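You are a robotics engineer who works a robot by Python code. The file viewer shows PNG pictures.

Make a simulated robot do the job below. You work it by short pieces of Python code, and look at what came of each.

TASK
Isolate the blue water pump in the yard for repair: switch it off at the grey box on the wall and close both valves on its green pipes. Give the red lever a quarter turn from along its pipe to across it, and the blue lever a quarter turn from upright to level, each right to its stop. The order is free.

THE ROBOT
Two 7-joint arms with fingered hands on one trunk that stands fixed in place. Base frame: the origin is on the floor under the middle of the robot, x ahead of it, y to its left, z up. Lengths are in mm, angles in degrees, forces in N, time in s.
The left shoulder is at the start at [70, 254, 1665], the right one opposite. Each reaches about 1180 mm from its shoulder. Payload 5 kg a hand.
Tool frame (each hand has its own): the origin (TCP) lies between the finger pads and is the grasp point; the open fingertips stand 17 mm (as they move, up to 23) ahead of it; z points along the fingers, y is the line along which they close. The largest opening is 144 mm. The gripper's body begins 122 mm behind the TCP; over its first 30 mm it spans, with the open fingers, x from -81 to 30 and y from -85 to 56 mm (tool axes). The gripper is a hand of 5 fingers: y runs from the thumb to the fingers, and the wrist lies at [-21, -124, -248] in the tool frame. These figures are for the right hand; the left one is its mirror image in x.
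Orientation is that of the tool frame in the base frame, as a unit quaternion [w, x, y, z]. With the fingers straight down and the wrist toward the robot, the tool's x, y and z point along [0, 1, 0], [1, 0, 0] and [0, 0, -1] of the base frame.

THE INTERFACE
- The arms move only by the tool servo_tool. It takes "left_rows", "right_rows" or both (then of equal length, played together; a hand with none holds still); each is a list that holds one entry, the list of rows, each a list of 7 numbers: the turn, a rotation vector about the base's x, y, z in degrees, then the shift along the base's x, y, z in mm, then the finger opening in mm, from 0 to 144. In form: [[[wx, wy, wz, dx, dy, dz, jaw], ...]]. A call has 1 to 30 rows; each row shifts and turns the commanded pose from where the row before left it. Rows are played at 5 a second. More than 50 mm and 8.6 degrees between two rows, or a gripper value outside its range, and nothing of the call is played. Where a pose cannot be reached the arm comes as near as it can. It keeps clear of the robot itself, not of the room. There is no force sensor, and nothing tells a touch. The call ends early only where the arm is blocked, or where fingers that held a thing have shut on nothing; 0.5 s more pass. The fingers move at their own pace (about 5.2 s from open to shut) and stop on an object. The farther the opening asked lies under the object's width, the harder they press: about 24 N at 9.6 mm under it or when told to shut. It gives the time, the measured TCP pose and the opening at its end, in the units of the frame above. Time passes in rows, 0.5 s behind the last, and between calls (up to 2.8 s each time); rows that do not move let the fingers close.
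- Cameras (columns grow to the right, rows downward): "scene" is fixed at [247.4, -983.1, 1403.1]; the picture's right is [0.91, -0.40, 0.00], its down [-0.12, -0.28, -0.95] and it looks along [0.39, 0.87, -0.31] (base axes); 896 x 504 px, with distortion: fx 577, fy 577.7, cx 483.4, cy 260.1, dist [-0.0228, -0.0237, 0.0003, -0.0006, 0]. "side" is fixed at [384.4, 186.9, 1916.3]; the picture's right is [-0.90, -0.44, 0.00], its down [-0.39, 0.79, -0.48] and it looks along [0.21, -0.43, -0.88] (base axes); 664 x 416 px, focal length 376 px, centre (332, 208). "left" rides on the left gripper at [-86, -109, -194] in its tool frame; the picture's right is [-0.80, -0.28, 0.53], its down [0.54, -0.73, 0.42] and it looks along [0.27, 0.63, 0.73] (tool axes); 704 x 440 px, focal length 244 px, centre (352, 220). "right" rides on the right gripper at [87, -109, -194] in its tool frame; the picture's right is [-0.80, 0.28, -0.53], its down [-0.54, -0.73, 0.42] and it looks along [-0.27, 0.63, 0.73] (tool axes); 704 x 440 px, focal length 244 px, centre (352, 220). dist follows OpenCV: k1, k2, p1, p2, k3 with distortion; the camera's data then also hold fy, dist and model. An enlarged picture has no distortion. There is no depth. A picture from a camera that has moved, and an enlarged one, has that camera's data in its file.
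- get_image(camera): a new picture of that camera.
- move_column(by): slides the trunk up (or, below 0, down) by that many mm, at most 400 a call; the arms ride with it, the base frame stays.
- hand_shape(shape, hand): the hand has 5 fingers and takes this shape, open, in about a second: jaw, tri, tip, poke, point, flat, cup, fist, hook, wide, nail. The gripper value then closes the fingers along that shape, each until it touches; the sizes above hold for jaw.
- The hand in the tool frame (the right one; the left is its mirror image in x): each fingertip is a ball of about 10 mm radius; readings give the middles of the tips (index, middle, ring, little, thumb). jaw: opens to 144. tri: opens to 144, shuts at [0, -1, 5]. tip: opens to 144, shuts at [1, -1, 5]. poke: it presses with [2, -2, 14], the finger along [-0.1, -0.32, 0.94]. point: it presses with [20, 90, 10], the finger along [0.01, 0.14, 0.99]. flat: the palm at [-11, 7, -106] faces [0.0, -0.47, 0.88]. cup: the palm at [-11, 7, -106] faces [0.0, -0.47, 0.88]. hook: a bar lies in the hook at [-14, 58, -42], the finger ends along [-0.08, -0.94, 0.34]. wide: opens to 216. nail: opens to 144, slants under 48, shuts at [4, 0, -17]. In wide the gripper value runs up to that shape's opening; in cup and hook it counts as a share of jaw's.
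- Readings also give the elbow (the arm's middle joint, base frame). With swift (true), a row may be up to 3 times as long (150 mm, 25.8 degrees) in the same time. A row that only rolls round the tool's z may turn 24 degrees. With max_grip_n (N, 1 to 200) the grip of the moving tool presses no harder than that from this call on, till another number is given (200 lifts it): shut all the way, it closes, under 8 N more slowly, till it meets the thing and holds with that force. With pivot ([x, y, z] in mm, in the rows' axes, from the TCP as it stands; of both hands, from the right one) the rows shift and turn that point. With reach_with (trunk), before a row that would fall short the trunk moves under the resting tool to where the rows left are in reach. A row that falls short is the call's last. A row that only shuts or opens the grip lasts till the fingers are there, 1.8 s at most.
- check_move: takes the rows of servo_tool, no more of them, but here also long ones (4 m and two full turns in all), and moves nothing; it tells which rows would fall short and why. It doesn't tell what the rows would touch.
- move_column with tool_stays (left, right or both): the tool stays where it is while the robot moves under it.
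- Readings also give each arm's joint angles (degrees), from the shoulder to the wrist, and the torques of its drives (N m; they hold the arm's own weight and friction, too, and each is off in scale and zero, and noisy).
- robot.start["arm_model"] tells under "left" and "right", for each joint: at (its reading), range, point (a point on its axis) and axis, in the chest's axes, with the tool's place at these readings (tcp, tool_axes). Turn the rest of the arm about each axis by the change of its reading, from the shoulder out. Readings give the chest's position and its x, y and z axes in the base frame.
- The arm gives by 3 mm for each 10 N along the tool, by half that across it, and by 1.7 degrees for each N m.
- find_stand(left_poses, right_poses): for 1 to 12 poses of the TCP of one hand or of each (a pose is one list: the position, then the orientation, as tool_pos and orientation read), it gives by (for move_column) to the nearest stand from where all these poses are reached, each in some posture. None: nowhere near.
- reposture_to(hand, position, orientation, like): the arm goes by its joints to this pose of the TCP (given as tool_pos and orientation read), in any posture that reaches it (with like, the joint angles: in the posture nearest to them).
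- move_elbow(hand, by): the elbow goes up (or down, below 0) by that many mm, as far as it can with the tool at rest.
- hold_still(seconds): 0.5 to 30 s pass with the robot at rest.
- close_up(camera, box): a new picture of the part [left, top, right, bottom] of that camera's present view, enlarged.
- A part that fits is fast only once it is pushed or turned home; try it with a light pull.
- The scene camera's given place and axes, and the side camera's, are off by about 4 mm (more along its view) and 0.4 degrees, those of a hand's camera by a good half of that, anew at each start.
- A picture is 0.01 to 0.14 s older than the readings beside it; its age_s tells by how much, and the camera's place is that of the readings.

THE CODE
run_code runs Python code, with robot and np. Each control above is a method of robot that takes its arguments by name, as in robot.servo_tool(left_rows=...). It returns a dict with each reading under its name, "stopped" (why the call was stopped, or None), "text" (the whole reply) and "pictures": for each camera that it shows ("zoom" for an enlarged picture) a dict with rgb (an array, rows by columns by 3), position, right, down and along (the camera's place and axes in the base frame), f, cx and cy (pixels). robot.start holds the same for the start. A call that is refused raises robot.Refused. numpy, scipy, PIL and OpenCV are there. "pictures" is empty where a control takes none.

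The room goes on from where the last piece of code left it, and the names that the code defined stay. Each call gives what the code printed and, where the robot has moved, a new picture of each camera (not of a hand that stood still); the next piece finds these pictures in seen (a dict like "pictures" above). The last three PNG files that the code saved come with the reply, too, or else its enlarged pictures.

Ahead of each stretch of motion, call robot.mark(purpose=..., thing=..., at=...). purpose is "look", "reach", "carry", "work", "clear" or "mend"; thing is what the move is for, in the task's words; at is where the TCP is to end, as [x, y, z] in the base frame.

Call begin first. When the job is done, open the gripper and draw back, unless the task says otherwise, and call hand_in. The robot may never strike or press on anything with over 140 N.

Request:
begin()

```text
The code runs in /workdir/runs/start0.
t: 0.0
left_tool_pos: [667.3, 185.8, 1398.9]
left_orientation: [-0.001, 0.707, 0.707, 0.0]
left_width: 143.5
left_shape: jaw
left_fingertips: [[-9.3, 80.8, 4.7], [15.5, 82.2, 5.5], [38.7, 83.4, 0.3], [60.7, 79.7, -26.0], [0.2, -82.8, 3.8]]
left_joint angles: [32.7, 17.8, -17.6, 126.4, 17.2, -115.4, 27.2]
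left_joint torques: [29.55, 7.0, 8.79, 8.95, -0.89, 1.69, 0.18]
left_elbow: [340.5, 384.5, 1306.9]
right_tool_pos: [689.0, -469.7, 1338.1]
right_orientation: [-0.001, 0.707, 0.708, -0.001]
right_width: 143.7
right_shape: jaw
right_fingertips: [[8.9, 81.5, 4.2], [-16.1, 82.7, 5.7], [-38.2, 83.3, 0.0], [-61.1, 80.2, -25.6], [-0.5, -83.4, 2.8]]
right_joint angles: [41.7, 76.0, -44.7, 114.6, -122.8, 62.1, -140.9]
right_joint torques: [26.81, 22.66, 20.82, 3.29, -1.18, -1.75, 0.13]
right_elbow: [180.4, -704.0, 1579.2]
trunk travel left (down, up): [-763.0, 177.0]
chest position: [8.5, -3.3, 1664.0]
chest axes: [[1.0, 0.0, -0.0048], [0.0, 1.0, 0.0017], [0.0048, -0.0017, 1.0]]
at 0 s; pictures: scene, right, left, side
```

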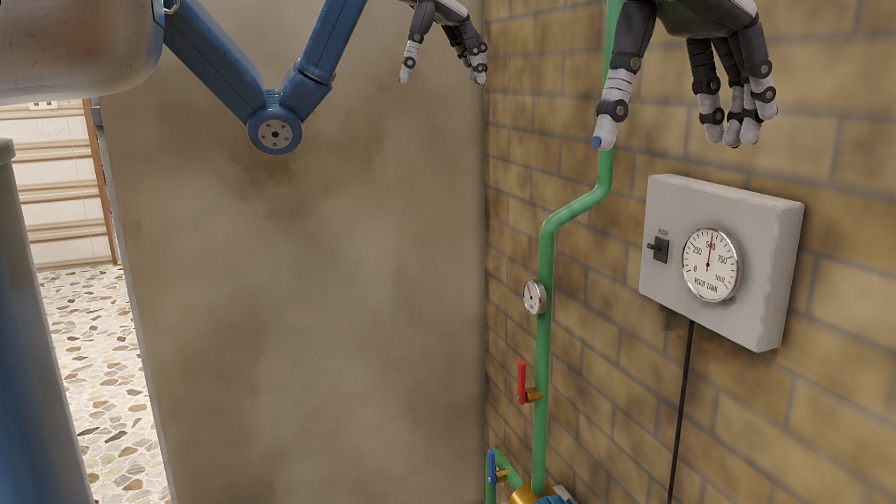

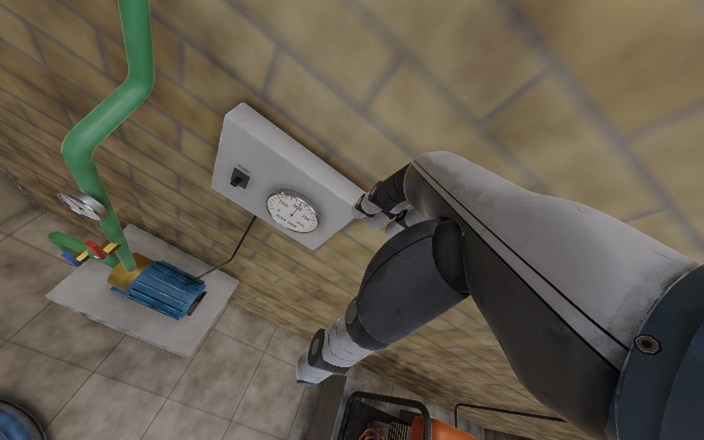

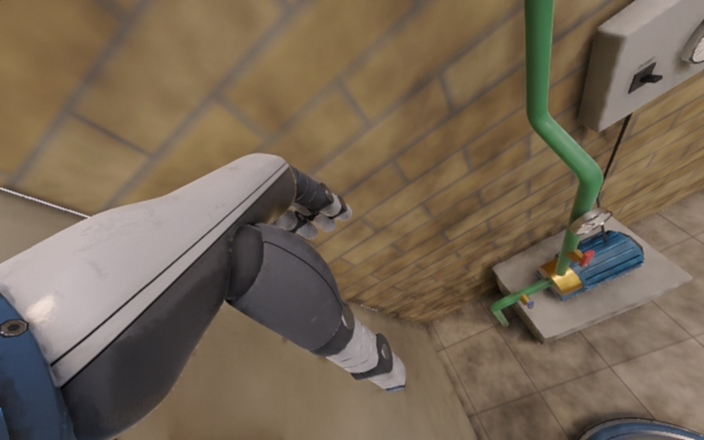

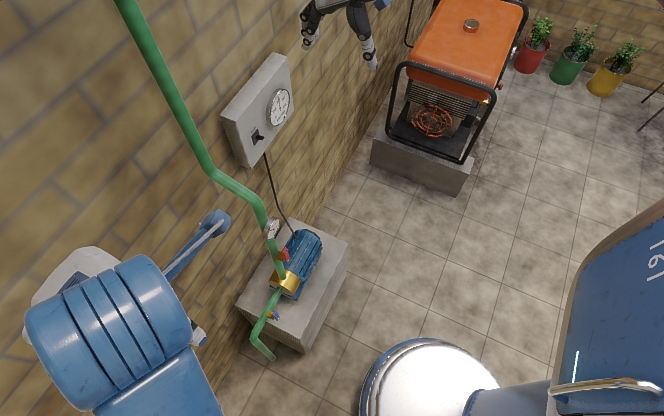

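```python
from PIL import Image
import json
print(robot.start.keys())
print(json.dumps(robot.start['arm_model'],default=lambda o:np.array(o).tolist()))
for k,p in robot.start['pictures'].items():
    print(k,{a:b for a,b in p.items() if a!='rgb'})
Z={}
def zoom(name,cam,box):
    r=robot.close_up(camera=cam,box=box)
    p=r['pictures']['zoom']; Z[name]=p
    Image.fromarray(p['rgb']).save(name+'.png')
    print(name,p['rgb'].shape,{a:b for a,b in p.items() if a!='rgb'})
zoom('s_sw','scene',[620,205,710,285])
zoom('s_red','scene',[480,345,580,425])
zoom('s_blue','scene',[450,430,550,504])
```

```text
dict_keys(['stopped', 'text', 't', 'left_tool_pos', 'left_orientation', 'left_width', 'left_shape', 'left_fingertips', 'left_joint angles', 'left_joint torques', 'left_elbow', 'right_tool_pos', 'right_orientation', 'right_width', 'right_shape', 'right_fingertips', 'right_joint angles', 'right_joint torques', 'right_elbow', 'trunk travel left (down, up)', 'chest position', 'chest axes', 'pictures', 'arm_model'])
{"left": {"at": [32.67, 17.76, -17.6, 126.43, 17.15, -115.41, 27.23], "range": [[-66.0, 170.0], [-23.0, 147.0], [-147.0, 147.0], [2.0, 144.0], [-164.0, 164.0], [-115.0, 115.0], [-172.0, 172.0]], "point": [[62.0, 174.5, 0.5], [62.0, 256.5, 0.3], [134.7, 299.2, -112.0], [334.3, 388.5, -358.4], [418.7, 334.3, -257.1], [529.3, 213.4, -13.2], [562.8, 213.3, -56.9]], "axis": [[0.0, -1.0, 0.0017], [0.8392, 0.0009, 0.5438], [-0.5179, -0.3037, 0.7997], [-0.0956, -0.9085, -0.4069], [-0.3764, 0.4114, -0.8301], [-0.3631, -0.8898, -0.2763], [-0.6083, 0.0017, 0.7937]], "slides": [false, false, false, false, false, false, false], "tcp": [655.6, 191.6, -260.4], "tool_axes": [[-0.0001, 1.0, -0.0023], [1.0, 0.0002, 0.0081], [0.0081, -0.0023, -1.0]]}, "right": {"at": [41.66, 76.03, -44.67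, 114.61, -122.81, 62.12, -140.89], "range": [[-66.0, 170.0], [-23.0, 147.0], [-147.0, 147.0], [2.0, 144.0], [-164.0, 164.0], [-115.0, 115.0], [-172.0, 172.0]], "point": [[62.0, -168.9, 1.0], [62.0, -250.9, 1.2], [84.6, -387.2, -23.8], [172.1, -699.3, -83.2], [306.2, -650.6, -83.2], [549.5, -486.5, -70.2], [583.0, -486.6, -113.8]], "axis": [[0.0, -1.0, 0.0017], [-0.7439, -0.0011, -0.6683], [0.1613, -0.9707, -0.1779], [0.0617, -0.17, 0.9835], [0.8283, 0.5585, 0.0446], [-0.5014, 0.7745, -0.3856], [0.6082, -0.0014, -0.7937]], "slides": [false, false, false, false, false, false, false], "tcp": [675.8, -465.7, -317.4], "tool_axes": [[-0.0009, 1.0, -0.0025], [1.0, 0.0009, 0.0081], [0.0081, -0.0025, -1.0]]}}
scene {'position': array([ 247.4, -983.1, 1403.1]), 'right': array([ 0.9146, -0.4043,  0.    ]), 'down': array([-0.1234, -0.2792, -0.9523]), 'along': array([ 0.385 ,  0.871 , -0.3052]), 'f': 577.0, 'cx': 483.4, 'cy': 260.1, 'fy': 577.7, 'dist': array([-0.0228, -0.0237,  0.0003, -0.0006,  0.    ]), 'model': 'radial', 'age_s': 0.055}
right {'position': array([ 579.9, -383.1, 1532.1]), 'right': array([ 0.2851, -0.7972,  0.5321]), 'down': array([-0.7274, -0.5416, -0.4215]), 'along': array([ 0.6241, -0.2669, -0.7343]), 'f': 243.5, 'cx': 352.0, 'cy': 220.0, 'age_s': 0.016}
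left {'position': array([ 560.8,  100.2, 1592.5]), 'right': array([-0.2849, -0.7957, -0.5344]), 'down': array([-0.7266,  0.5429, -0.421 ]), 'along': array([ 0.6252,  0.2684, -0.7329]), 'f': 243.5, 'cx': 352.0, 'cy': 220.0, 'age_s': 0.022}
side {'position': array([ 384.4,  186.9, 1916.3]), 'right': array([-0.8979, -0.4402,  0.    ]), 'down': array([-0.3853,  0.786 , -0.4834]), 'along': array([ 0.2128, -0.4341, -0.8754]), 'f': 375.7, 'cx': 332.0, 'cy': 208.0, 'age_s': 0.093}
s_sw (506, 896, 3) {'position': array([ 247.4, -983.1, 1403.1]), 'right': array([ 0.9146, -0.4043,  0.    ]), 'down': array([-0.1234, -0.2792, -0.9523]), 'along': array([ 0.385 ,  0.871 , -0.3052]), 'f': 3634.6, 'cx': -700.7, 'cy': 348.5, 'age_s': 0.053}
s_red (506, 896, 3) {'position': array([ 247.4, -983.1, 1403.1]), 'right': array([ 0.9146, -0.4043,  0.    ]), 'down': array([-0.1234, -0.2792, -0.9523]), 'along': array([ 0.385 ,  0.871 , -0.3052]), 'f': 3634.6, 'cx': 153.6, 'cy': -534.7, 'age_s': 0.058}
s_blue (506, 896, 3) {'position': array([ 247.4, -983.1, 1403.1]), 'right': array([ 0.9146, -0.4043,  0.    ]), 'down': array([-0.1234, -0.2792, -0.9523]), 'along': array([ 0.385 ,  0.871 , -0.3052]), 'f': 3897.7, 'cx': 334.8, 'cy': -1148.5, 'age_s': 0.108}
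at 4 s; pictures: s_sw.png, s_red.png, s_blue.png
```

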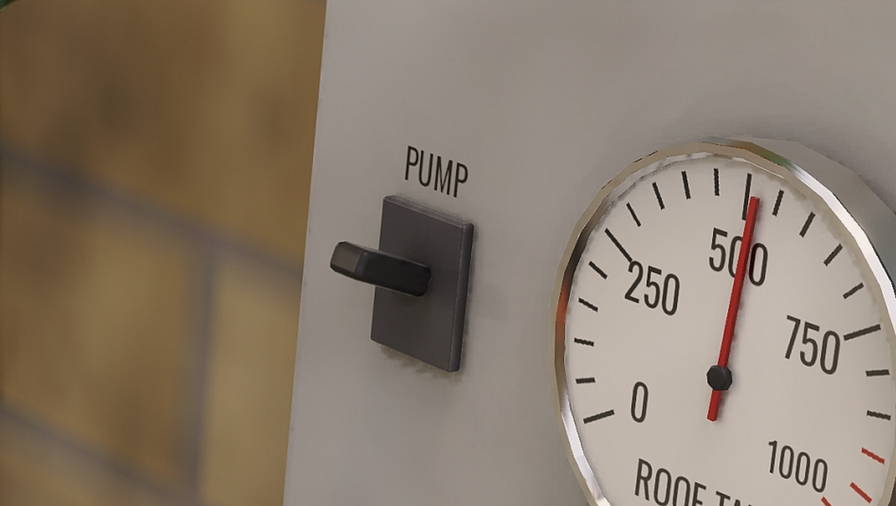

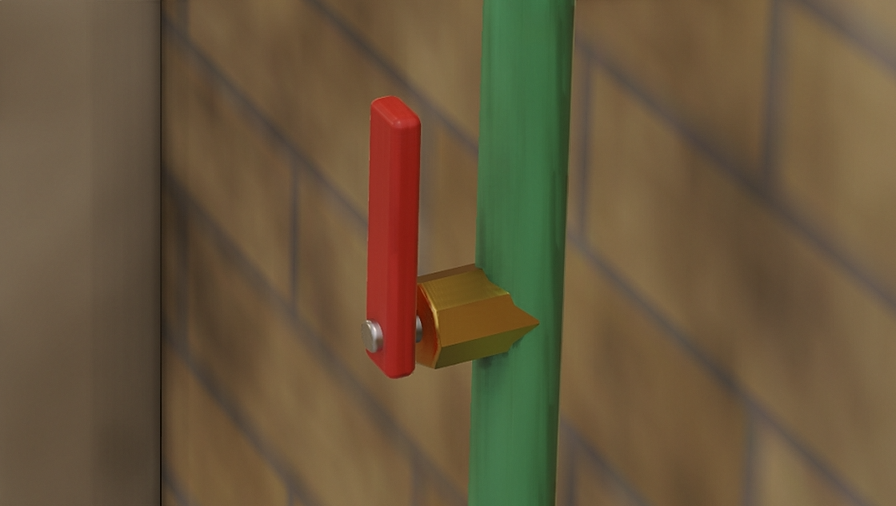

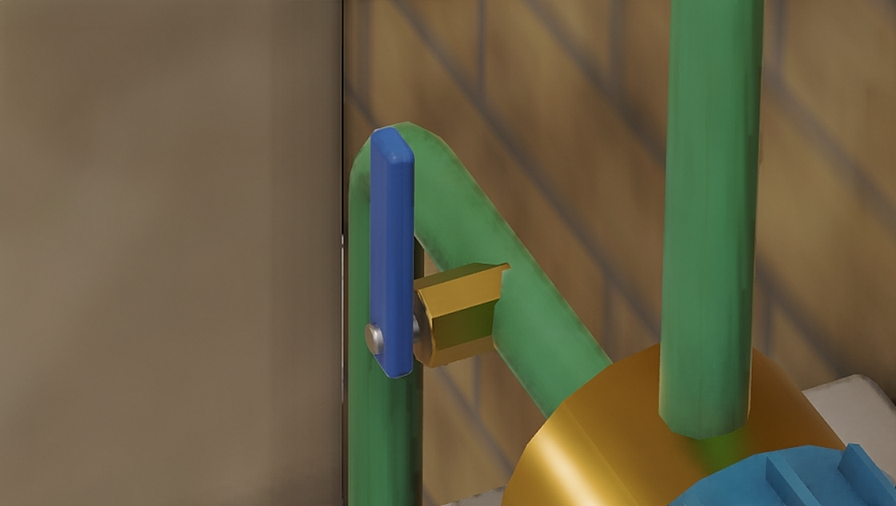

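```python
zoom('d_sw','side',[225,110,295,160])
zoom('d_red','side',[250,232,320,282])
zoom('d_blue','side',[238,292,308,342])
```

```text
d_sw (416, 664, 3) {'position': array([ 384.4,  186.9, 1916.3]), 'right': array([-0.8979, -0.4402,  0.    ]), 'down': array([-0.3853,  0.786 , -0.4834]), 'along': array([ 0.2128, -0.4341, -0.8754]), 'f': 3125.9, 'cx': 931.0, 'cy': 815.4, 'age_s': 0.086}
d_red (416, 664, 3) {'position': array([ 384.4,  186.9, 1916.3]), 'right': array([-0.8979, -0.4402,  0.    ]), 'down': array([-0.3853,  0.786 , -0.4834]), 'along': array([ 0.2128, -0.4341, -0.8754]), 'f': 3125.9, 'cx': 723.0, 'cy': -199.7, 'age_s': 0.102}
d_blue (416, 664, 3) {'position': array([ 384.4,  186.9, 1916.3]), 'right': array([-0.8979, -0.4402,  0.    ]), 'down': array([-0.3853,  0.786 , -0.4834]), 'along': array([ 0.2128, -0.4341, -0.8754]), 'f': 3125.9, 'cx': 822.9, 'cy': -698.9, 'age_s': 0.084}
at 7 s; pictures: d_sw.png, d_red.png, d_blue.png
```

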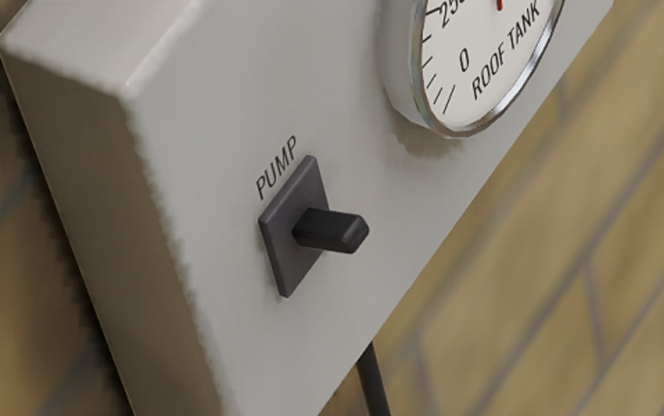

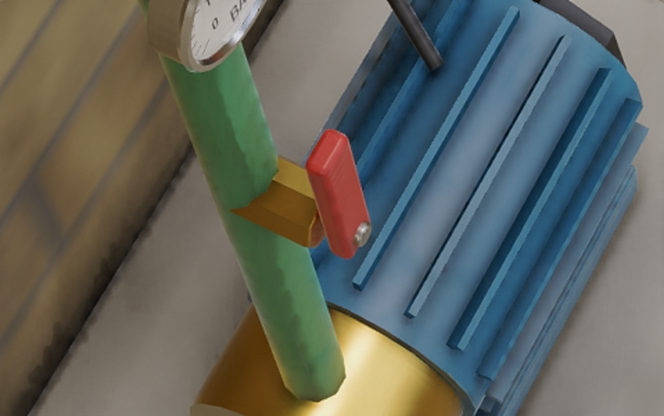

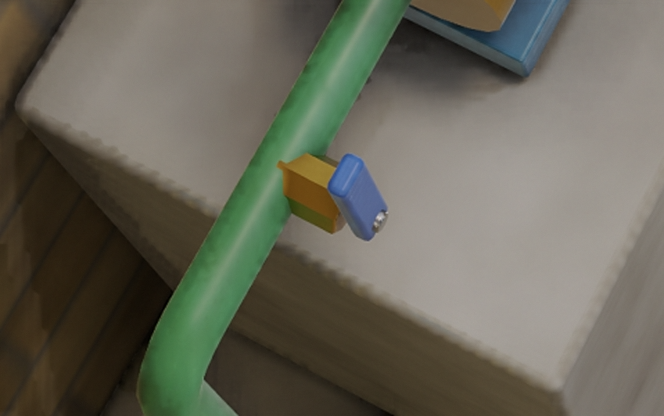

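```python
zoom('r_sw','right',[200,150,280,205])
zoom('r_lev','right',[40,210,150,290])
```

```text
r_sw (440, 704, 3) {'position': array([ 579.8, -383.4, 1532.2]), 'right': array([ 0.2858, -0.7977,  0.5311]), 'down': array([-0.7278, -0.5413, -0.4212]), 'along': array([ 0.6233, -0.2661, -0.7353]), 'f': 1947.8, 'cx': 1248.0, 'cy': 560.0, 'age_s': 0.017}
r_lev (440, 704, 3) {'position': array([ 579.8, -383.3, 1532.2]), 'right': array([ 0.2859, -0.7977,  0.5311]), 'down': array([-0.7278, -0.5413, -0.4212]), 'along': array([ 0.6233, -0.2661, -0.7353]), 'f': 1339.1, 'cx': 1765.5, 'cy': 55.0, 'age_s': 0.045}
at 8 s; pictures: r_sw.png, r_lev.png
```

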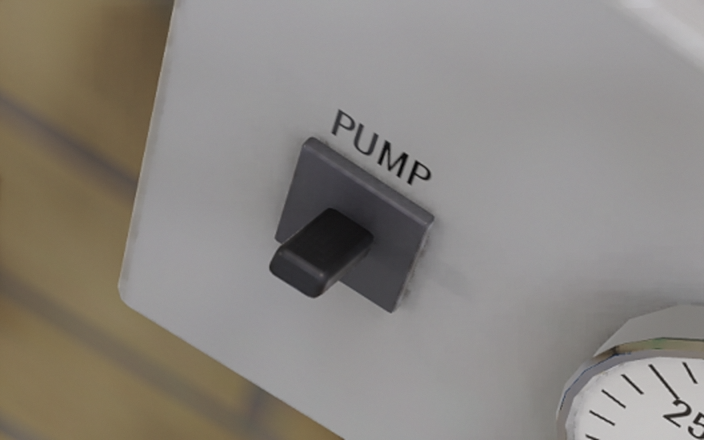

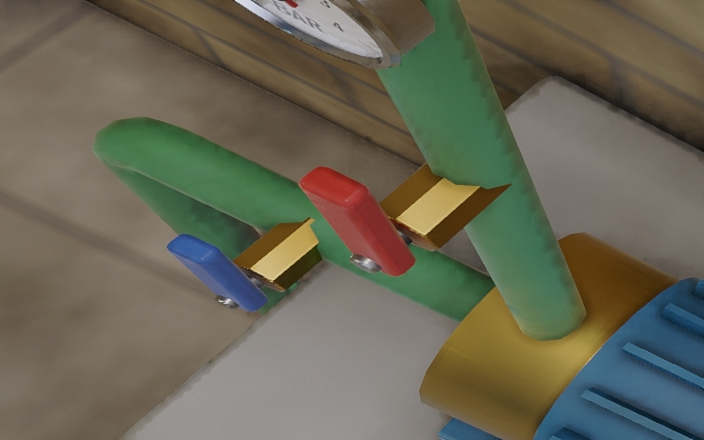

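```python
zoom('l_sw','left',[605,50,685,105])
zoom('l_red','left',[540,230,620,285])
zoom('l_blue','left',[485,270,565,330])
```

```text
l_sw (440, 704, 3) {'position': array([ 561.1,  100.3, 1592.6]), 'right': array([-0.2855, -0.7951, -0.535 ]), 'down': array([-0.727 ,  0.5433, -0.4196]), 'along': array([ 0.6244,  0.2692, -0.7332]), 'f': 1947.8, 'cx': -1992.0, 'cy': 1360.0, 'age_s': 0.031}
l_red (440, 704, 3) {'position': array([ 561.1,  100.3, 1592.6]), 'right': array([-0.2855, -0.7951, -0.535 ]), 'down': array([-0.727 ,  0.5433, -0.4197]), 'along': array([ 0.6244,  0.2692, -0.7332]), 'f': 1947.8, 'cx': -1472.0, 'cy': -80.0, 'age_s': 0.033}
l_blue (440, 704, 3) {'position': array([ 561.1,  100.3, 1592.6]), 'right': array([-0.2855, -0.7951, -0.535 ]), 'down': array([-0.727 ,  0.5434, -0.4196]), 'along': array([ 0.6244,  0.2692, -0.7332]), 'f': 1785.5, 'cx': -916.7, 'cy': -366.7, 'age_s': 0.026}
at 11 s; pictures: l_sw.png, l_red.png, l_blue.png
```

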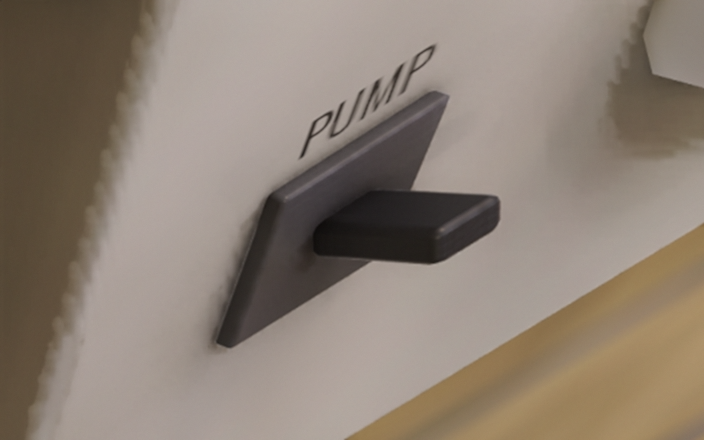

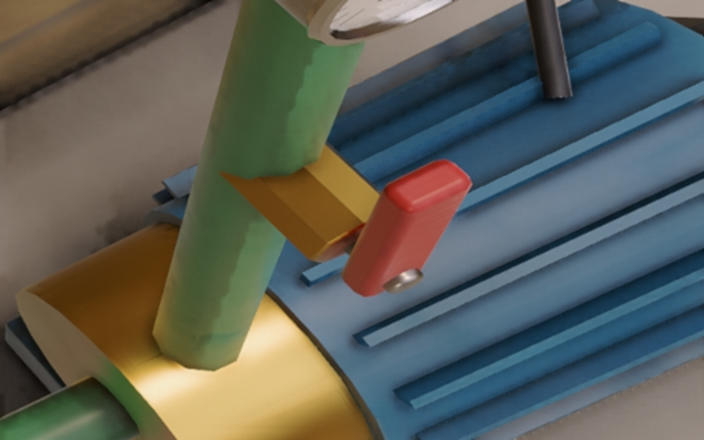

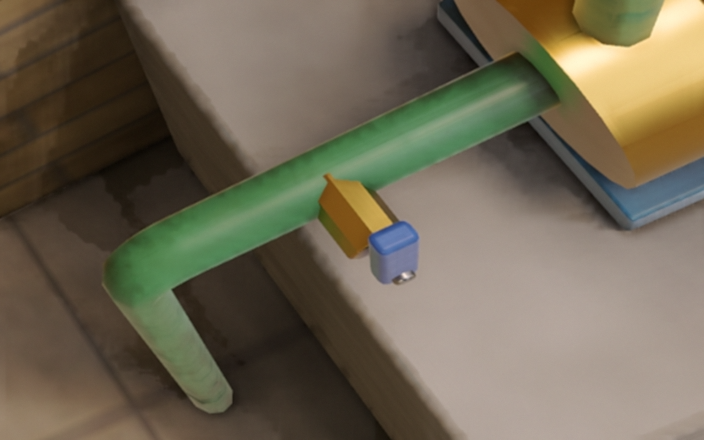

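```python
np.set_printoptions(precision=1,suppress=True,linewidth=160)
import cv2
def ray(p,uv):
    x=(uv[0]-p['cx'])/p['f']; y=(uv[1]-p['cy'])/p.get('fy',p['f'])
    if 'dist' in p:
        K=np.array([[p['f'],0,p['cx']],[0,p['fy'],p['cy']],[0,0,1]])
        x,y=cv2.undistortPoints(np.array([[uv]],float),K,np.array(p['dist'])).ravel()
    d=np.array(p['along'])+x*np.array(p['right'])+y*np.array(p['down'])
    return np.array(p['position'],float),d/np.linalg.norm(d)
def tri(obs,name=''):
    A=np.zeros((3,3));b=np.zeros(3);R=[]
    for k,uv in obs:
        o,d=ray(Z[k] if isinstance(k,str) else k,uv);M=np.eye(3)-np.outer(d,d);A+=M;b+=M@o;R.append((o,M))
    P=np.linalg.solve(A,b)
    print(name,P,'res',np.array([np.linalg.norm(M@(P-o)) for o,M in R]))
    return P
def proj(p,P):
    d=np.array(P)-p['position'];z=d@p['along']
    return np.array([p['cx']+p['f']*(d@p['right'])/z,p['cy']+p.get('fy',p['f'])*(d@p['down'])/z])
for k,p in robot.start['pictures'].items(): Z[k+'0']=p
swtip=tri([('s_sw',(340,258)),('d_sw',(357,235)),('r_sw',(296,276)),('l_sw',(468,229))],'swtip')
tri([('s_sw',(384,197)),('d_sw',(262,221)),('r_sw',(307,142)),('l_sw',(282,198))],'plate TL')
tri([('s_sw',(465,225)),('d_sw',(315,158)),('r_sw',(431,222)),('l_sw',(448,96))],'plate TR')
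tri([('s_sw',(372,338)),('d_sw',(286,297)),('r_sw',(276,239)),('l_sw',(231,347))],'plate BL')
tri([('s_sw',(451,372)),('r_sw',(392,312))],'plate BR')
redpin=tri([('s_red',(369,336)),('d_red',(364,235)),('r_lev',(364,264)),('l_red',(404,282))],'redpin')
redtop=tri([('s_red',(396,110)),('d_red',(326,150)),('r_lev',(333,183)),('l_red',(428,183))],'redtop')
bluepin=tri([('s_blue',(372,339)),('d_blue',(382,222)),('r_lev',(226,303)),('l_blue',(404,279))],'bluepin')
bluetop=tri([('s_blue',(393,142)),('d_blue',(345,174)),('r_lev',(192,247)),('l_blue',(394,236))],'bluetop')
tri([('s_red',(539,323)),('r_lev',(511,184))],'red body tip R')
tri([('d_red',(231,210)),('l_red',(220,173))],'red body tip L')
tri([('s_blue',(508,264)),('d_blue',(279,164)),('r_lev',(312,219)),('l_blue',(328,176))],'blue body tip')
tri([('scene0',(532,297)),('side0',(273,228)),('right0',(80,207)),('left0',(594,224))],'gauge')
tri([('scene0',(650,176)),('side0',(235,121)),('right0',(226,114)),('left0',(624,37))],'box TL front')
tri([('scene0',(779,209)),('side0',(287,57))],'box TR front')
tri([('scene0',(639,291)),('side0',(250,168)),('right0',(211,187)),('left0',(598,131))],'box BL front')
tri([('scene0',(756,352)),('right0',(313,250))],'box BR front')
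tri([('scene0',(804,203)),('side0',(274,52))],'box TR back')
tri([('scene0',(708,265)),('side0',(281,106)),('right0',(293,213))],'dial')
tri([('s_blue',(395,165)),('d_blue',(172,365)),('r_lev',(130,145)),('l_blue',(135,275))],'elbow')
tri([('side0',(304,339)),('right0',(47,296)),('left0',(543,339))],'plinth FL')
tri([('side0',(347,243)),('right0',(190,357)),('left0',(692,279))],'plinth FR')
tri([('side0',(235,305)),('left0',(492,267))],'plinth BL')
tri([('s_blue',(705,415)),('d_red',(314,380)),('r_lev',(552,320)),('l_red',(198,345))],'pump top')
tri([('s_blue',(580,395)),('r_lev',(480,305)),('l_blue',(540,82))],'pump inlet')
```

```text
swtip [ 823.9 -301.1 1149.3] res [4.7 0.9 2.1 1.8]
plate TL [ 847.7 -287.  1158.5] res [5.  0.7 2.2 2.2]
plate TR [ 847.3 -316.2 1158.5] res [5.7 1.6 2.  2.4]
plate BL [ 847.1 -287.1 1121.4] res [5.7 0.9 2.5 2.5]
plate BR [ 848.5 -316.6 1122.3] res [4.2 4.2]
redpin [ 689.7 -131.1  821.5] res [4.5 0.8 1.4 4.1]
redtop [ 696.8 -131.3  895.5] res [4.7 1.  1.7 4.1]
bluepin [689.7  -1.8 542. ] res [4.5 1.  1.8 5.4]
bluetop [696.7  -2.  616.4] res [4.7 0.7 1.8 5.2]
red body tip R [ 741.6 -145.3  821.6] res [3. 3.]
red body tip L [ 726.6 -106.9  857.8] res [1.3 1.3]
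blue body tip [738.8  -2.2 555.7] res [5.  0.5 1.5 6. ]
gauge [ 713.8 -131.8 1023.6] res [4.9 1.5 2.4 5.3]
box TL front [ 854.4 -253.5 1247.6] res [6.  2.  2.1 3. ]
box TR front [ 854.1 -501.4 1247. ] res [2.6 2.6]
box BL front [ 853.4 -254.1 1054.4] res [4.1 1.4 3.  2.4]
box BR front [ 853.1 -499.1 1052.9] res [4.4 4.4]
box TR back [ 894.4 -502.6 1249.9] res [4.6 4.6]
dial [ 837.  -413.6 1153. ] res [3.4 3.  4.6]
elbow [739.9  91.3 532.2] res [5.5 4.6 1.1 8.4]
plinth FL [599.5  15.9 440.8] res [13.1  8.9  7.6]
plinth FR [ 602.3 -414.8  452.3] res [6.4 2.7 4.9]
plinth BL [881.7  16.7 473.6] res [0.8 0.8]
pump top [ 739.6 -130.6  591. ] res [6.6 0.7 0.6 6.1]
pump inlet [728.8 -93.4 575.4] res [4.3 5.3 1.1]
at 11 s; pictures: none, as the robot has not moved
```

```python
from scipy.spatial.transform import Rotation as Rot, Slerp
from scipy.optimize import least_squares
OBS={
'swtip':[('s_sw',(340,258)),('d_sw',(357,235)),('r_sw',(296,276)),('l_sw',(468,229))],
'pTL':[('s_sw',(384,197)),('d_sw',(262,221)),('r_sw',(307,142)),('l_sw',(282,198))],
'pTR':[('s_sw',(465,225)),('d_sw',(315,158)),('r_sw',(431,222)),('l_sw',(448,96))],
'pBL':[('s_sw',(372,338)),('d_sw',(286,297)),('r_sw',(276,239)),('l_sw',(231,347))],
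'redpin':[('s_red',(369,336)),('d_red',(364,235)),('r_lev',(364,264)),('l_red',(404,282))],
'redtop':[('s_red',(396,110)),('d_red',(326,150)),('r_lev',(333,183)),('l_red',(428,183))],
'bluepin':[('s_blue',(372,339)),('d_blue',(382,222)),('r_lev',(226,303)),('l_blue',(404,279))],
'bluetop':[('s_blue',(393,142)),('d_blue',(345,174)),('r_lev',(192,247)),('l_blue',(394,236))],
'bbt':[('s_blue',(508,264)),('d_blue',(279,164)),('r_lev',(312,219)),('l_blue',(328,176))]}
def corr(p,e):
    q=dict(p);B=np.array([p['right'],p['down'],p['along']]).T
    B2=B@Rot.from_rotvec(np.radians(e[3:])).as_matrix()
    q['position']=np.array(p['position'])+B@e[:3];q['right'],q['down'],q['along']=B2.T
    return q
def BA():
    global E,PT
    names=list(OBS);cams='sdrl'
    import io,contextlib
    with contextlib.redirect_stdout(io.StringIO()):
        P0=np.array([tri(OBS[n]) for n in names])
    sig={'s':[3,3,5,.3,.3,.3],'d':[3,3,5,.3,.3,.3],'r':[2,2,2.5,.2,.2,.2],'l':[2,2,2.5,.2,.2,.2]}
    def f(x):
        e={c:x[6*i:6*i+6] for i,c in enumerate(cams)};P=x[24:].reshape(-1,3);r=[]
        for c in cams:r+=list(e[c]/sig[c])
        for n,X in zip(names,P):
            for k,uv in OBS[n]:
                q=corr(Z[k],e[k[0]]);o,d=ray(q,uv);v=X-o
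                r+=list((v-d*(v@d))/0.7)
        return np.array(r)
    s=least_squares(f,np.r_[np.zeros(24),P0.ravel()])
    E={c:s.x[6*i:6*i+6] for i,c in enumerate(cams)};PT=dict(zip(names,s.x[24:].reshape(-1,3)))
    print('cost',s.cost)
    for c in cams:print(c,np.round(E[c],2).tolist())
    for n in names:print(n,PT[n])
BA()
def C(k):
    c={'scene0':'s','side0':'d'}.get(k,k[0]);return corr(Z[k],E[c])
def onplane(k,uv,ax,val):
    o,d=ray(C(k),uv);return o+d*(val-o[ax])/d[ax]
print('wall corner',onplane('scene0',(486,300),0,897))
print('plinth',tri([(C('d_blue'),(560,395)),(C('right0'),(47,296)),(C('left0'),(543,339))]))
print('red top corners',onplane('l_red',(388,198),2,PT['redtop'][2]),onplane('l_red',(462,167),2,PT['redtop'][2]))
print('red top corners',onplane('r_lev',(305,172),2,PT['redtop'][2]),onplane('r_lev',(361,198),2,PT['redtop'][2]))
print('generator',tri([(C('side0'),(403,64)),(C('right0'),(425,405))]))
AM=robot.start['arm_model']['right']
def FK(q,chest):
    R=np.eye(3);t=np.zeros(3);pts=[]
    for i in range(7):
        p=np.array(AM['point'][i]);pts.append(R@p+t+chest)
        Ri=Rot.from_rotvec(np.radians(q[i]-AM['at'][i])*np.array(AM['axis'][i])).as_matrix()
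        t=R@(p-Ri@p)+t;R=R@Ri
    return R@np.array(AM['tcp'])+t+chest,R@np.array(AM['tool_axes']).T,pts
lo,hi=np.array(AM['range']).T
def IK(P,R,q0,chest):
    def f(q):
        p,r,_=FK(q,chest)
        return np.r_[p-P,5*np.degrees(Rot.from_matrix(r@R.T).as_rotvec()),0.05*(q-q0)]
    s=least_squares(f,np.clip(q0,lo+.1,hi-.1),bounds=(lo,hi));return s.x,np.linalg.norm(s.fun[:6])
def Rq(q): return Rot.from_quat([q[1],q[2],q[3],q[0]]).as_matrix()
def qR(R): x=Rot.from_matrix(R).as_quat();return [x[3],x[0],x[1],x[2]]
def rv(v): return Rot.from_rotvec(np.radians(v)).as_matrix()
Rdown=np.array([[0,1,0],[1,0,0],[0,0,-1.]]).T
Rshake=np.array([[0,0,1],[0,-1,0],[1,0,0.]]).T
def sim(keys,q,P,R,cz):
    for name,P1,R1,cz1 in keys:
        sl=Slerp([0,1],Rot.from_matrix([R,R1]));worst=0
        for s in np.linspace(0,1,11)[1:]:
            ch=np.array([8.5,-3.3,cz+(cz1-cz)*s])
            q,e=IK(P+(np.array(P1)-P)*s,sl(s).as_matrix(),q,ch);worst=max(worst,e)
        P,R,cz=np.array(P1),R1,cz1
        pts=FK(q,ch)[2];print(name,q,round(worst,1),'elbow',pts[3],'wrist',pts[5])
S=robot.start
for t in (15,30):
    Rg=rv([0,t,0])@Rshake
    sim([('sw',[820,-301,1170],rv([0,-60,0])@Rdown,1664),('red',[692,-131,878],Rg,1364),('red90',[692,-187,821],rv([90,0,0])@Rg,1364),('blue',[692,-2,598],Rg,1100),('blue90',[692,-58,542],rv([90,0,0])@Rg,1100)],np.array(S['right_joint angles']),np.array(S['right_tool_pos']),Rq(S['right_orientation']),1664)
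```

```text
cost 7.919322237873402
s [-2.05, 1.13, 4.69, -0.13, -0.19, 0.03]
d [-0.35, 0.05, -3.25, -0.11, 0.05, 0.01]
r [1.63, -0.33, -0.69, -0.0, -0.1, -0.22]
l [0.67, 0.24, 1.3, 0.21, -0.09, 0.07]
swtip [ 822.7 -299.9 1148. ]
pTL [ 846.5 -285.6 1157.3]
pTR [ 846.1 -314.9 1157.3]
pBL [ 845.9 -285.9 1120.1]
redpin [ 688.5 -129.9  818.6]
redtop [ 695.7 -130.1  892.8]
bluepin [688.4  -0.1 537.9]
bluetop [695.5  -0.3 612.6]
bbt [737.7  -0.5 551.8]
wall corner [897.  486.7 757.7]
 [603.8  20.1 427.9] res [4.7 1.6 3.7]
plinth [603.8  20.1 427.9]
red top corners [ 696.3 -120.5  892.8] [ 695.3 -138.8  892.8]
red top corners [ 695.3 -120.8  892.8] [ 695.6 -139.1  892.8]
 [  722.  -1242.9   703. ] res [7.2 7.2]
generator [  722.  -1242.9   703. ]
sw [   1.5   19.1   -6.4   90.1 -164.    -6.7 -172. ] 44.2 elbow [ 118.9 -404.4 1223.1] wrist [ 549.6 -370.5 1187.8]
red [ -12.2  -23.    -6.    91.2 -121.1  -41.  -172. ] 65.5 elbow [ 16.4 -68.7 937.4] wrist [436.1 -16.5 842.5]
red90 [  -2.6   29.2  -29.1  111.7    1.2  -45.  -150.9] 75.3 elbow [  84.4 -468.5  947.8] wrist [ 446.8 -230.7  945.3]
blue [  37.9    9.2  -88.7   86.4  -33.2 -115.  -172. ] 6.9 elbow [ 360.  -294.7  734. ] wrist [447.7 118.7 637.7]
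blue90 [  17.7   30.5  -60.9  106.6  -13.6  -54.5 -119.6] 0.0 elbow [ 216.3 -466.2  708.6] wrist [ 446.8 -101.6  666.3]
sw [   1.5   19.1   -6.4   90.1 -164.    -6.7 -172. ] 44.2 elbow [ 118.9 -404.4 1223.1] wrist [ 549.6 -370.5 1187.8]
red [ -13.   -23.    -3.9   90.5 -123.2  -37.5 -172. ] 133.6 elbow [ 10.4 -69.9 937.7] wrist [427.3 -30.6 825.7]
red90 [   5.1   43.1  -38.7  109.4   19.9  -33.3 -159.3] 147.4 elbow [ 131.2 -558.9 1013.3] wrist [ 466.4 -292.6  945.3]
blue [  48.4   11.8  -94.7   92.7   -8.4 -115.  -172. ] 25.1 elbow [ 417.9 -315.9  791.7] wrist [471.3 103.7 696.8]
blue90 [  22.8   38.4  -65.1  106.6   -1.3  -40.  -129.6] 0.0 elbow [ 235.8 -520.5  751.8] wrist [ 466.4 -163.6  666.3]
at 11 s; pictures: none, as the robot has not moved
```

```python
def fam(P,R,cz,name,sws=(10,30,50,70,90)):
    ch=np.array([8.5,-3.3,cz]);P=np.array(P,float)
    sh=np.array(AM['point'][1])+ch
    W=P+R@np.array([-21,-124,-248.])
    u=(W-sh)/np.linalg.norm(W-sh);dn=np.array([0,0,-1.]);dn-=u*(dn@u);dn/=np.linalg.norm(dn);out=np.cross(dn,u)
    print(name,'wrist',W,'dist',round(np.linalg.norm(W-sh)))
    for sw in sws:
        e=dn*np.cos(np.radians(sw))+out*np.sin(np.radians(sw))
        def f(q):
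            p,r,pts=FK(q,ch);v=pts[3]-sh;v-=u*(v@u);v/=np.linalg.norm(v)
            return np.r_[p-P,5*np.degrees(Rot.from_matrix(r@R.T).as_rotvec()),200*(v-e)]
        s=least_squares(f,np.array([20,sw*.7,-40,100,0,-50,-100.]))
        q=(s.x+180)%360-180
        q2=q.copy();q2[4]+=180;q2[5]*=-1;q2[6]+=180;q2=(q2+180)%360-180
        if q[5]<0:q,q2=q2,q
        ok=lambda q:'ok' if np.all((q>lo)&(q<hi)) else 'XX'
        print('  ',sw,q,ok(q),q2[4:],ok(q2),round(s.cost,1))
fam([820,-300,1170],rv([0,-60,0])@Rdown,1664,'sw palm down 60')
fam([820,-300,1170],rv([0,-45,0])@Rdown,1564,'sw palm down 45')
fam([820,-300,1170],rv([0,25,0])@rv([-45,0,0])@Rshake,1564,'sw half')
fam([820,-300,1170],rv([0,25,0])@Rshake,1564,'sw shake')
for t in (20,):
  for nm,R0 in (('shake',Rshake),('pron',rv([180,0,0])@Rshake)):
    Rg=rv([0,t,0])@R0
    fam([692,-130,875],Rg,1264,nm+' red')
    fam([692,-186,819],rv([90,0,0])@Rg,1264,nm+' red90')
    fam([692,0,594],Rg,1000,nm+' blue')
    fam([692,-56,538],rv([90,0,0])@Rg,1000,nm+' blue90')
```

```text
sw palm down 60 wrist [ 543.2 -321.  1186.6] dist 676
   10 [ 0.2  6.9  0.9 92.1 -1.3  4.4  8.4] ok [ 178.7   -4.4 -171.6] XX 0.0
   30 [  1.9  20.7 -14.   92.1  80.7  15.9 -60.7] ok [-99.3 -15.9 119.3] ok 0.0
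   50 [  7.8  33.5 -31.2  92.1  95.3  30.8 -62. ] ok [-84.7 -30.8 118. ] ok 0.0
   70 [ 19.7  43.8 -53.2  92.1 105.3  45.5 -57.7] ok [-74.7 -45.5 122.3] ok 0.0
   90 [ 38.2  49.2 -81.2  92.1 114.8  59.5 -51.3] ok [-65.2 -59.5 128.7] ok 0.0
sw palm down 45 wrist [ 557.  -321.  1257.7] dist 579
   10 [   5.2    8.6    1.7  109.2 -173.3   32.8 -177.6] XX [  6.7 -32.8   2.4] ok 0.0
   30 [   6.6   24.2  -11.2  109.2  171.1   33.1 -146.4] XX [ -8.9 -33.1  33.6] ok 0.0
   50 [  12.5   39.   -26.8  109.2  158.7   37.6 -118.1] ok [-21.3 -37.6  61.9] ok 0.0
   70 [ 26.2  51.5 -49.1 109.2 151.8  44.8 -94.7] ok [-28.2 -44.8  85.3] ok 0.0
   90 [ 51.1  58.1 -82.  109.2 149.7  53.1 -75.2] ok [-30.3 -53.1 104.8] ok 0.0
sw half wrist [ 551.9 -227.2 1181.9] dist 616
   10 [  3.2   7.2  -9.9 103.  113.1  38.3 -71.1] ok [-66.9 -38.3 108.9] ok 0.0
   30 [  7.7  21.6 -24.2 103.  118.   52.9 -61.3] ok [-62.  -52.9 118.7] ok 0.0
   50 [ 17.   34.3 -41.8 103.  124.9  66.8 -51.5] ok [-55.1 -66.8 128.5] ok 0.0
   70 [ 32.5  43.3 -64.8 103.  133.6  79.4 -40.9] ok [-46.4 -79.4 139.1] ok 0.0
   90 [ 53.3  46.3 -92.9 103.  144.2  90.  -28.6] ok [-35.8 -90.  151.4] ok 0.0
sw shake wrist [ 586.4 -176.  1255.8] dist 607
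   10 [ 10.9   5.9 -15.1 104.6 132.3  70.7 -50.9] ok [-47.7 -70.7 129.1] ok 0.0
   30 [ 16.7  20.  -29.4 104.6 140.9  82.  -38.7] ok [-39.1 -82.  141.3] ok 0.0
   50 [ 27.2  32.  -47.1 104.6 151.7  91.1 -25. ] ok [-28.3 -91.1 155. ] ok 0.0
   70 [ 43.2  40.  -69.6 104.6 164.3  97.3  -9.8] XX [-15.7 -97.3 170.2] ok 0.0
   90 [ 63.2  42.  -95.8 104.6 178.3  99.8   6.5] XX [  -1.7  -99.8 -173.5] XX 0.0
shake red wrist [451.8  -6.  940.1] dist 559
   10 [  5.5   5.7 -39.3 112.5 116.8  88.4 -36.9] ok [-63.2 -88.4 143.1] ok 0.0
   30 [ 17.3  16.7 -53.7 112.5 128.  102.9 -27.7] ok [ -52.  -102.9  152.3] ok 0.0
   50 [ 32.4  24.2 -71.1 112.5 142.6 115.  -14.8] XX [ -37.4 -115.   165.2] XX 0.0
   70 [ 49.9  26.7 -90.7 112.5 161.3 123.2   2.6] XX [ -18.7 -123.2 -177.4] XX 0.0
   90 [  67.3   23.8 -110.2  112.5 -176.6  125.5   23.2] XX [   3.4 -125.5 -156.8] XX 0.0
shake red90 wrist [ 451.8 -251.1  943. ] dist 499
   10 [  -7.4    8.4   -6.   122.  -162.9   61.4  -10. ] ok [ 17.1 -61.4 170. ] ok 0.0
   30 [  -3.8   24.8  -17.9  122.  -164.9   56.4   10.2] XX [  15.1  -56.4 -169.8] ok 0.0
   50 [   4.8   40.   -33.4  122.  -169.    52.2   31.9] XX [  11.   -52.2 -148.1] ok 0.0
   70 [  21.9   52.   -56.7  122.  -175.    49.7   55. ] XX [   5.   -49.7 -125. ] ok 0.0
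   90 [ 49.9  56.9 -90.4 122.  178.   49.2  78.8] XX [  -2.   -49.2 -101.2] ok 0.0
shake blue wrist [451.8 124.  659.1] dist 637
   10 [ 12.5  -2.4 -50.7  99.3 113.4  96.8 -30.2] ok [-66.6 -96.8 149.8] ok 0.0
   30 [ 24.9   5.5 -64.7  99.3 127.7 110.4 -22. ] ok [ -52.3 -110.4  158. ] ok 0.0
   50 [ 39.    9.9 -80.3  99.3 145.6 121.3  -9.3] XX [ -34.4 -121.3  170.7] XX 0.0
   70 [ 53.8  10.3 -96.6  99.3 168.  127.5   8.3] XX [ -12.  -127.5 -171.7] XX 0.0
   90 [  68.1    6.7 -112.3   99.3 -167.5  127.5   28.2] XX [  12.5 -127.5 -151.8] XX 0.0
shake blue90 wrist [ 451.8 -121.1  662. ] dist 527
   10 [  -2.3    9.3  -25.2  117.6 -180.    59.1    9.5] XX [   0.   -59.1 -170.5] ok 0.0
   30 [  6.8  23.3 -39.2 117.6 178.8  59.3  30.1] XX [  -1.2  -59.3 -149.9] ok 0.0
   50 [ 20.8  34.3 -57.4 117.6 177.7  59.8  50.6] XX [  -2.3  -59.8 -129.4] ok 0.0
   70 [ 40.1  40.2 -80.6 117.6 177.   60.6  71. ] XX [  -3.   -60.6 -109. ] ok 0.0
   90 [  61.5   39.3 -105.8  117.6  176.6   61.6   91.1] XX [ -3.4 -61.6 -88.9] ok 0.0
pron red wrist [ 466.1 -254.   979.6] dist 488
   10 [  -3.8    8.4   -5.3  123.7 -135.7   52.6   70.9] ok [  44.3  -52.6 -109.1] ok 0.0
   30 [  -0.4   25.   -17.   123.7 -140.3   40.3   89.5] ok [ 39.7 -40.3 -90.5] ok 0.0
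   50 [   8.    40.5  -32.2  123.7 -154.    30.2  116.2] ok [ 26.  -30.2 -63.8] ok 0.0
   70 [  25.1   52.8  -55.3  123.7 -179.8   25.8  154.5] XX [  0.2 -25.8 -25.5] ok 0.0
   90 [  53.8   58.1  -89.8  123.7  154.3   30.  -167. ] ok [-25.7 -30.   13. ] ok 0.0
pron red90 wrist [ 466.1 -290.6  695. ] dist 695
   10 [ -7.7   5.9  -2.2  88.3 -13.2  49.3  23.7] ok [ 166.8  -49.3 -156.3] XX 0.0
   30 [ -5.3  19.1 -17.6  88.3  13.2  49.3   4.7] ok [-166.8  -49.3 -175.3] XX 0.0
   50 [  1.3  31.1 -35.3  88.3  37.2  55.5 -11.8] ok [-142.8  -55.5  168.2] ok 0.0
   70 [ 13.2  40.4 -57.3  88.3  56.7  66.  -23.1] ok [-123.3  -66.   156.9] ok 0.0
   90 [ 30.3  44.9 -83.9  88.3  72.6  79.1 -29.5] ok [-107.4  -79.1  150.5] ok 0.0
pron blue wrist [ 466.1 -124.   698.6] dist 515
   10 [   0.5    8.4  -24.   119.6 -156.2   43.7   88.6] ok [ 23.8 -43.7 -91.4] ok 0.0
   30 [   9.3   22.7  -37.5  119.6 -167.    37.9  114.7] XX [ 13.  -37.9 -65.3] ok 0.0
   50 [ 23.   34.2 -55.3 119.6 178.1  36.1 144.4] XX [ -1.9 -36.1 -35.6] ok 0.0
   70 [ 42.3  40.9 -78.3 119.6 163.9  39.  173.5] XX [-16.1 -39.   -6.5] ok 0.0
   90 [  64.3   40.5 -103.9  119.6  154.4   45.4 -161.5] ok [-25.6 -45.4  18.5] ok 0.0
pron blue90 wrist [ 466.1 -160.6  414. ] dist 714
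   10 [ -3.8   7.4 -21.   84.4   6.2  48.5  -0.5] ok [-173.8  -48.5  179.5] XX 0.0
   30 [  2.7  18.6 -37.8  84.4  31.4  53.1 -17.5] ok [-148.6  -53.1  162.5] ok 0.0
   50 [ 13.   27.4 -57.2  84.4  52.4  62.4 -29.7] ok [-127.6  -62.4  150.3] ok 0.0
   70 [ 26.8  32.1 -79.4  84.4  69.5  74.6 -37. ] ok [-110.5  -74.6  143. ] ok 0.0
   90 [  42.    31.9 -102.9   84.4   84.4   88.1  -40.1] ok [-95.6 -88.1 139.9] ok 0.0
at 11 s; pictures: none, as the robot has not moved
```

```python
TIP=np.array([20,88.6,0.])
def ori(a,yaw,roll=0):
    R=rv([0,0,yaw])@rv([0,-a,0])@Rdown
    return R@rv(np.array([0.01,0.14,0.99])*roll)
def mkrows(poses,P,R,jaw=144):
    rows=[]
    for P1,R1 in poses:
        rows.append([*np.degrees(Rot.from_matrix(R1@R.T).as_rotvec()).tolist(),*(np.array(P1)-P).tolist(),jaw]);P,R=np.array(P1),R1
    return rows
P0=np.array(S['right_tool_pos']);R0=Rq(S['right_orientation'])
def tp(t,R,dz=0): return (np.array(t,float)-R@TIP+[0,0,dz],R)
R=ori(40,20,0)
r=robot.check_move(right_rows=[mkrows([tp([826,-300,1180],R),tp([826,-300,1143],R),tp([640,-100,880],R,400),tp([703,-100,880],R,400),tp([703,-190,838],R,400),tp([703,30,600],R,700),tp([703,-60,557],R,700)],P0,R0)])
print(r)
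for a,yaw,roll in ((40,20,0),(40,30,15)):
    R=ori(a,yaw,roll);print('=====',a,yaw,roll,np.round(R@[0.01,0.14,0.99],2).tolist())
    fam(*tp([826,-300,1160],R),1664,'sw',(50,70,90))
    fam(*tp([703,-110,880],R),1264,'red',(50,70,90))
    fam(*tp([703,-190,838],R),1264,'red90',(50,70,90))
    fam(*tp([703,20,600],R),930,'blue',(50,70,90))
    fam(*tp([703,-60,557],R),930,'blue90',(50,70,90))
```

```text
{'stopped': None, 'text': 'right hand would fall short: row 3, 4, 6, 7 (row 3: joint 5, 7 at its end (1 is at the shoulder); short by 67.0 mm and 1.0 degrees; another posture of the arm reaches the last pose; with reach_with the robot looks for a place from which the rows are in reach)\nright fingertips at the last pose, as now bent (base frame): [[702.0, -70.0, 1251.0], [712.0, -93.0, 1250.0], [717.0, -116.0, 1256.0], [707.0, -143.0, 1274.0], [586.0, -122.0, 1146.0]]', 'right hand would fall short': 'row 3, 4, 6, 7 (row 3: joint 5, 7 at its end (1 is at the shoulder); short by 67.0 mm and 1.0 degrees; another posture of the arm reaches the last pose; with reach_with the robot looks for a place from which the rows are in reach)', 'right fingertips at the last pose, as now bent (base frame)': [[702.0, -70.0, 1251.0], [712.0, -93.0, 1250.0], [717.0, -116.0, 1256.0], [707.0, -143.0, 1274.0], [586.0, -122.0, 1146.0]], 'pictures': {}}
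===== 40 20 0 [0.7, 0.26, -0.67]
sw wrist [ 537.2 -448.8 1213.3] dist 678
   50 [   1.2   35.5  -13.8   91.7 -101.1   11.   134.9] ok [ 78.9 -11.  -45.1] ok 0.0
   70 [  8.6  48.1 -33.3  91.6 108.8   3.9 -61.5] ok [-71.2  -3.9 118.5] ok 0.0
   90 [ 25.4  57.6 -61.3  91.6 102.1  18.5 -41.1] ok [-77.9 -18.5 138.9] ok 0.0
red wrist [ 414.2 -258.8  933.3] dist 478
   50 [  -1.7   40.8  -30.7  125.2  165.    32.3 -130.1] XX [-15.  -32.3  49.9] ok 0.0
   70 [  15.2   53.6  -53.6  125.2  149.4   39.6 -101.2] ok [-30.6 -39.6  78.8] ok 0.0
   90 [ 44.7  59.3 -88.9 125.2 142.1  50.1 -79.6] ok [-37.9 -50.1 100.4] ok 0.0
red90 wrist [ 414.2 -338.8  891.3] dist 515
   50 [ -12.    38.   -15.8  119.5 -177.    19.3 -150.4] XX [  3.  -19.3  29.6] ok 0.0
   70 [  -2.    53.1  -34.1  119.5  147.4   24.2 -102.6] ok [-32.6 -24.2  77.4] ok 0.0
   90 [ 22.7  64.  -66.5 119.5 132.6  36.  -75.3] ok [-47.4 -36.  104.7] ok 0.0
blue wrist [ 414.2 -128.8  653.3] dist 459
   50 [  20.6   36.9  -56.1  127.9  157.2   54.1 -118.7] ok [-22.8 -54.1  61.3] ok 0.0
   70 [ 41.7  43.5 -79.9 127.9 154.1  61.9 -98.8] ok [-25.9 -61.9  81.2] ok 0.0
   90 [  65.4   42.5 -106.3  127.9  154.1   70.1  -80.5] ok [-25.9 -70.1  99.5] ok 0.0
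blue90 wrist [ 414.2 -208.8  610.3] dist 472
   50 [   6.3   40.6  -41.3  126.   158.7   39.9 -122.9] ok [-21.3 -39.9  57.1] ok 0.0
   70 [ 26.2  50.9 -66.  126.  149.3  48.1 -99. ] ok [-30.7 -48.1  81. ] ok 0.0
   90 [ 54.   53.2 -98.5 126.  145.5  58.1 -79.6] ok [-34.5 -58.1 100.4] ok 0.0
===== 40 30 15 [0.64, 0.38, -0.67]
sw wrist [ 541.4 -457.6 1210.7] dist 685
   50 [  1.7  35.4 -13.3  90.2 -91.7  14.1 136.4] ok [ 88.3 -14.1 -43.6] ok 0.0
   70 [  8.8  48.  -32.8  90.2  32.5   1.4  25.6] ok [-147.5   -1.4 -154.4] ok 0.0
   90 [ 25.2  57.4 -60.6  90.2  92.9  15.6 -21.2] ok [-87.1 -15.6 158.8] ok 0.0
red wrist [ 418.4 -267.6  930.7] dist 483
   50 [  -2.4   40.6  -29.   124.4  171.5   29.7 -125.1] XX [ -8.5 -29.7  54.9] ok 0.0
   70 [ 13.8  53.7 -51.5 124.4 152.2  35.6 -92.7] ok [-27.8 -35.6  87.3] ok 0.0
   90 [ 43.1  60.  -86.8 124.4 142.3  45.7 -69. ] ok [-37.7 -45.7 111. ] ok 0.0
red90 wrist [ 418.4 -347.6  888.7] dist 521
   50 [ -12.1   37.7  -14.6  118.6 -164.7   18.3 -151.4] XX [ 15.3 -18.3  28.6] ok 0.0
   70 [ -2.7  52.9 -32.6 118.6 152.1  20.4 -96.2] ok [-27.9 -20.4  83.8] ok 0.0
   90 [ 21.1  64.1 -64.4 118.6 132.2  31.8 -64. ] ok [-47.8 -31.8 116. ] ok 0.0
blue wrist [ 418.4 -137.6  650.7] dist 462
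   50 [  19.5   37.4  -54.4  127.6  160.4   50.8 -110.2] ok [-19.6 -50.8  69.8] ok 0.0
   70 [ 40.5  44.4 -78.4 127.6 155.6  57.8 -89. ] ok [-24.4 -57.8  91. ] ok 0.0
   90 [  64.6   43.8 -105.4  127.6  154.1   65.8  -70. ] ok [-25.9 -65.8 110. ] ok 0.0
blue90 wrist [ 418.4 -217.6  607.7] dist 476
   50 [   5.3   40.6  -39.5  125.4  163.5   36.8 -116.1] ok [-16.5 -36.8  63.9] ok 0.0
   70 [ 24.7  51.3 -64.  125.4 151.3  44.  -89.8] ok [-28.7 -44.   90.2] ok 0.0
   90 [ 52.7  54.2 -96.9 125.4 145.6  53.7 -69.1] ok [-34.4 -53.7 110.9] ok 0.0
at 13 s; pictures: scene, side
```

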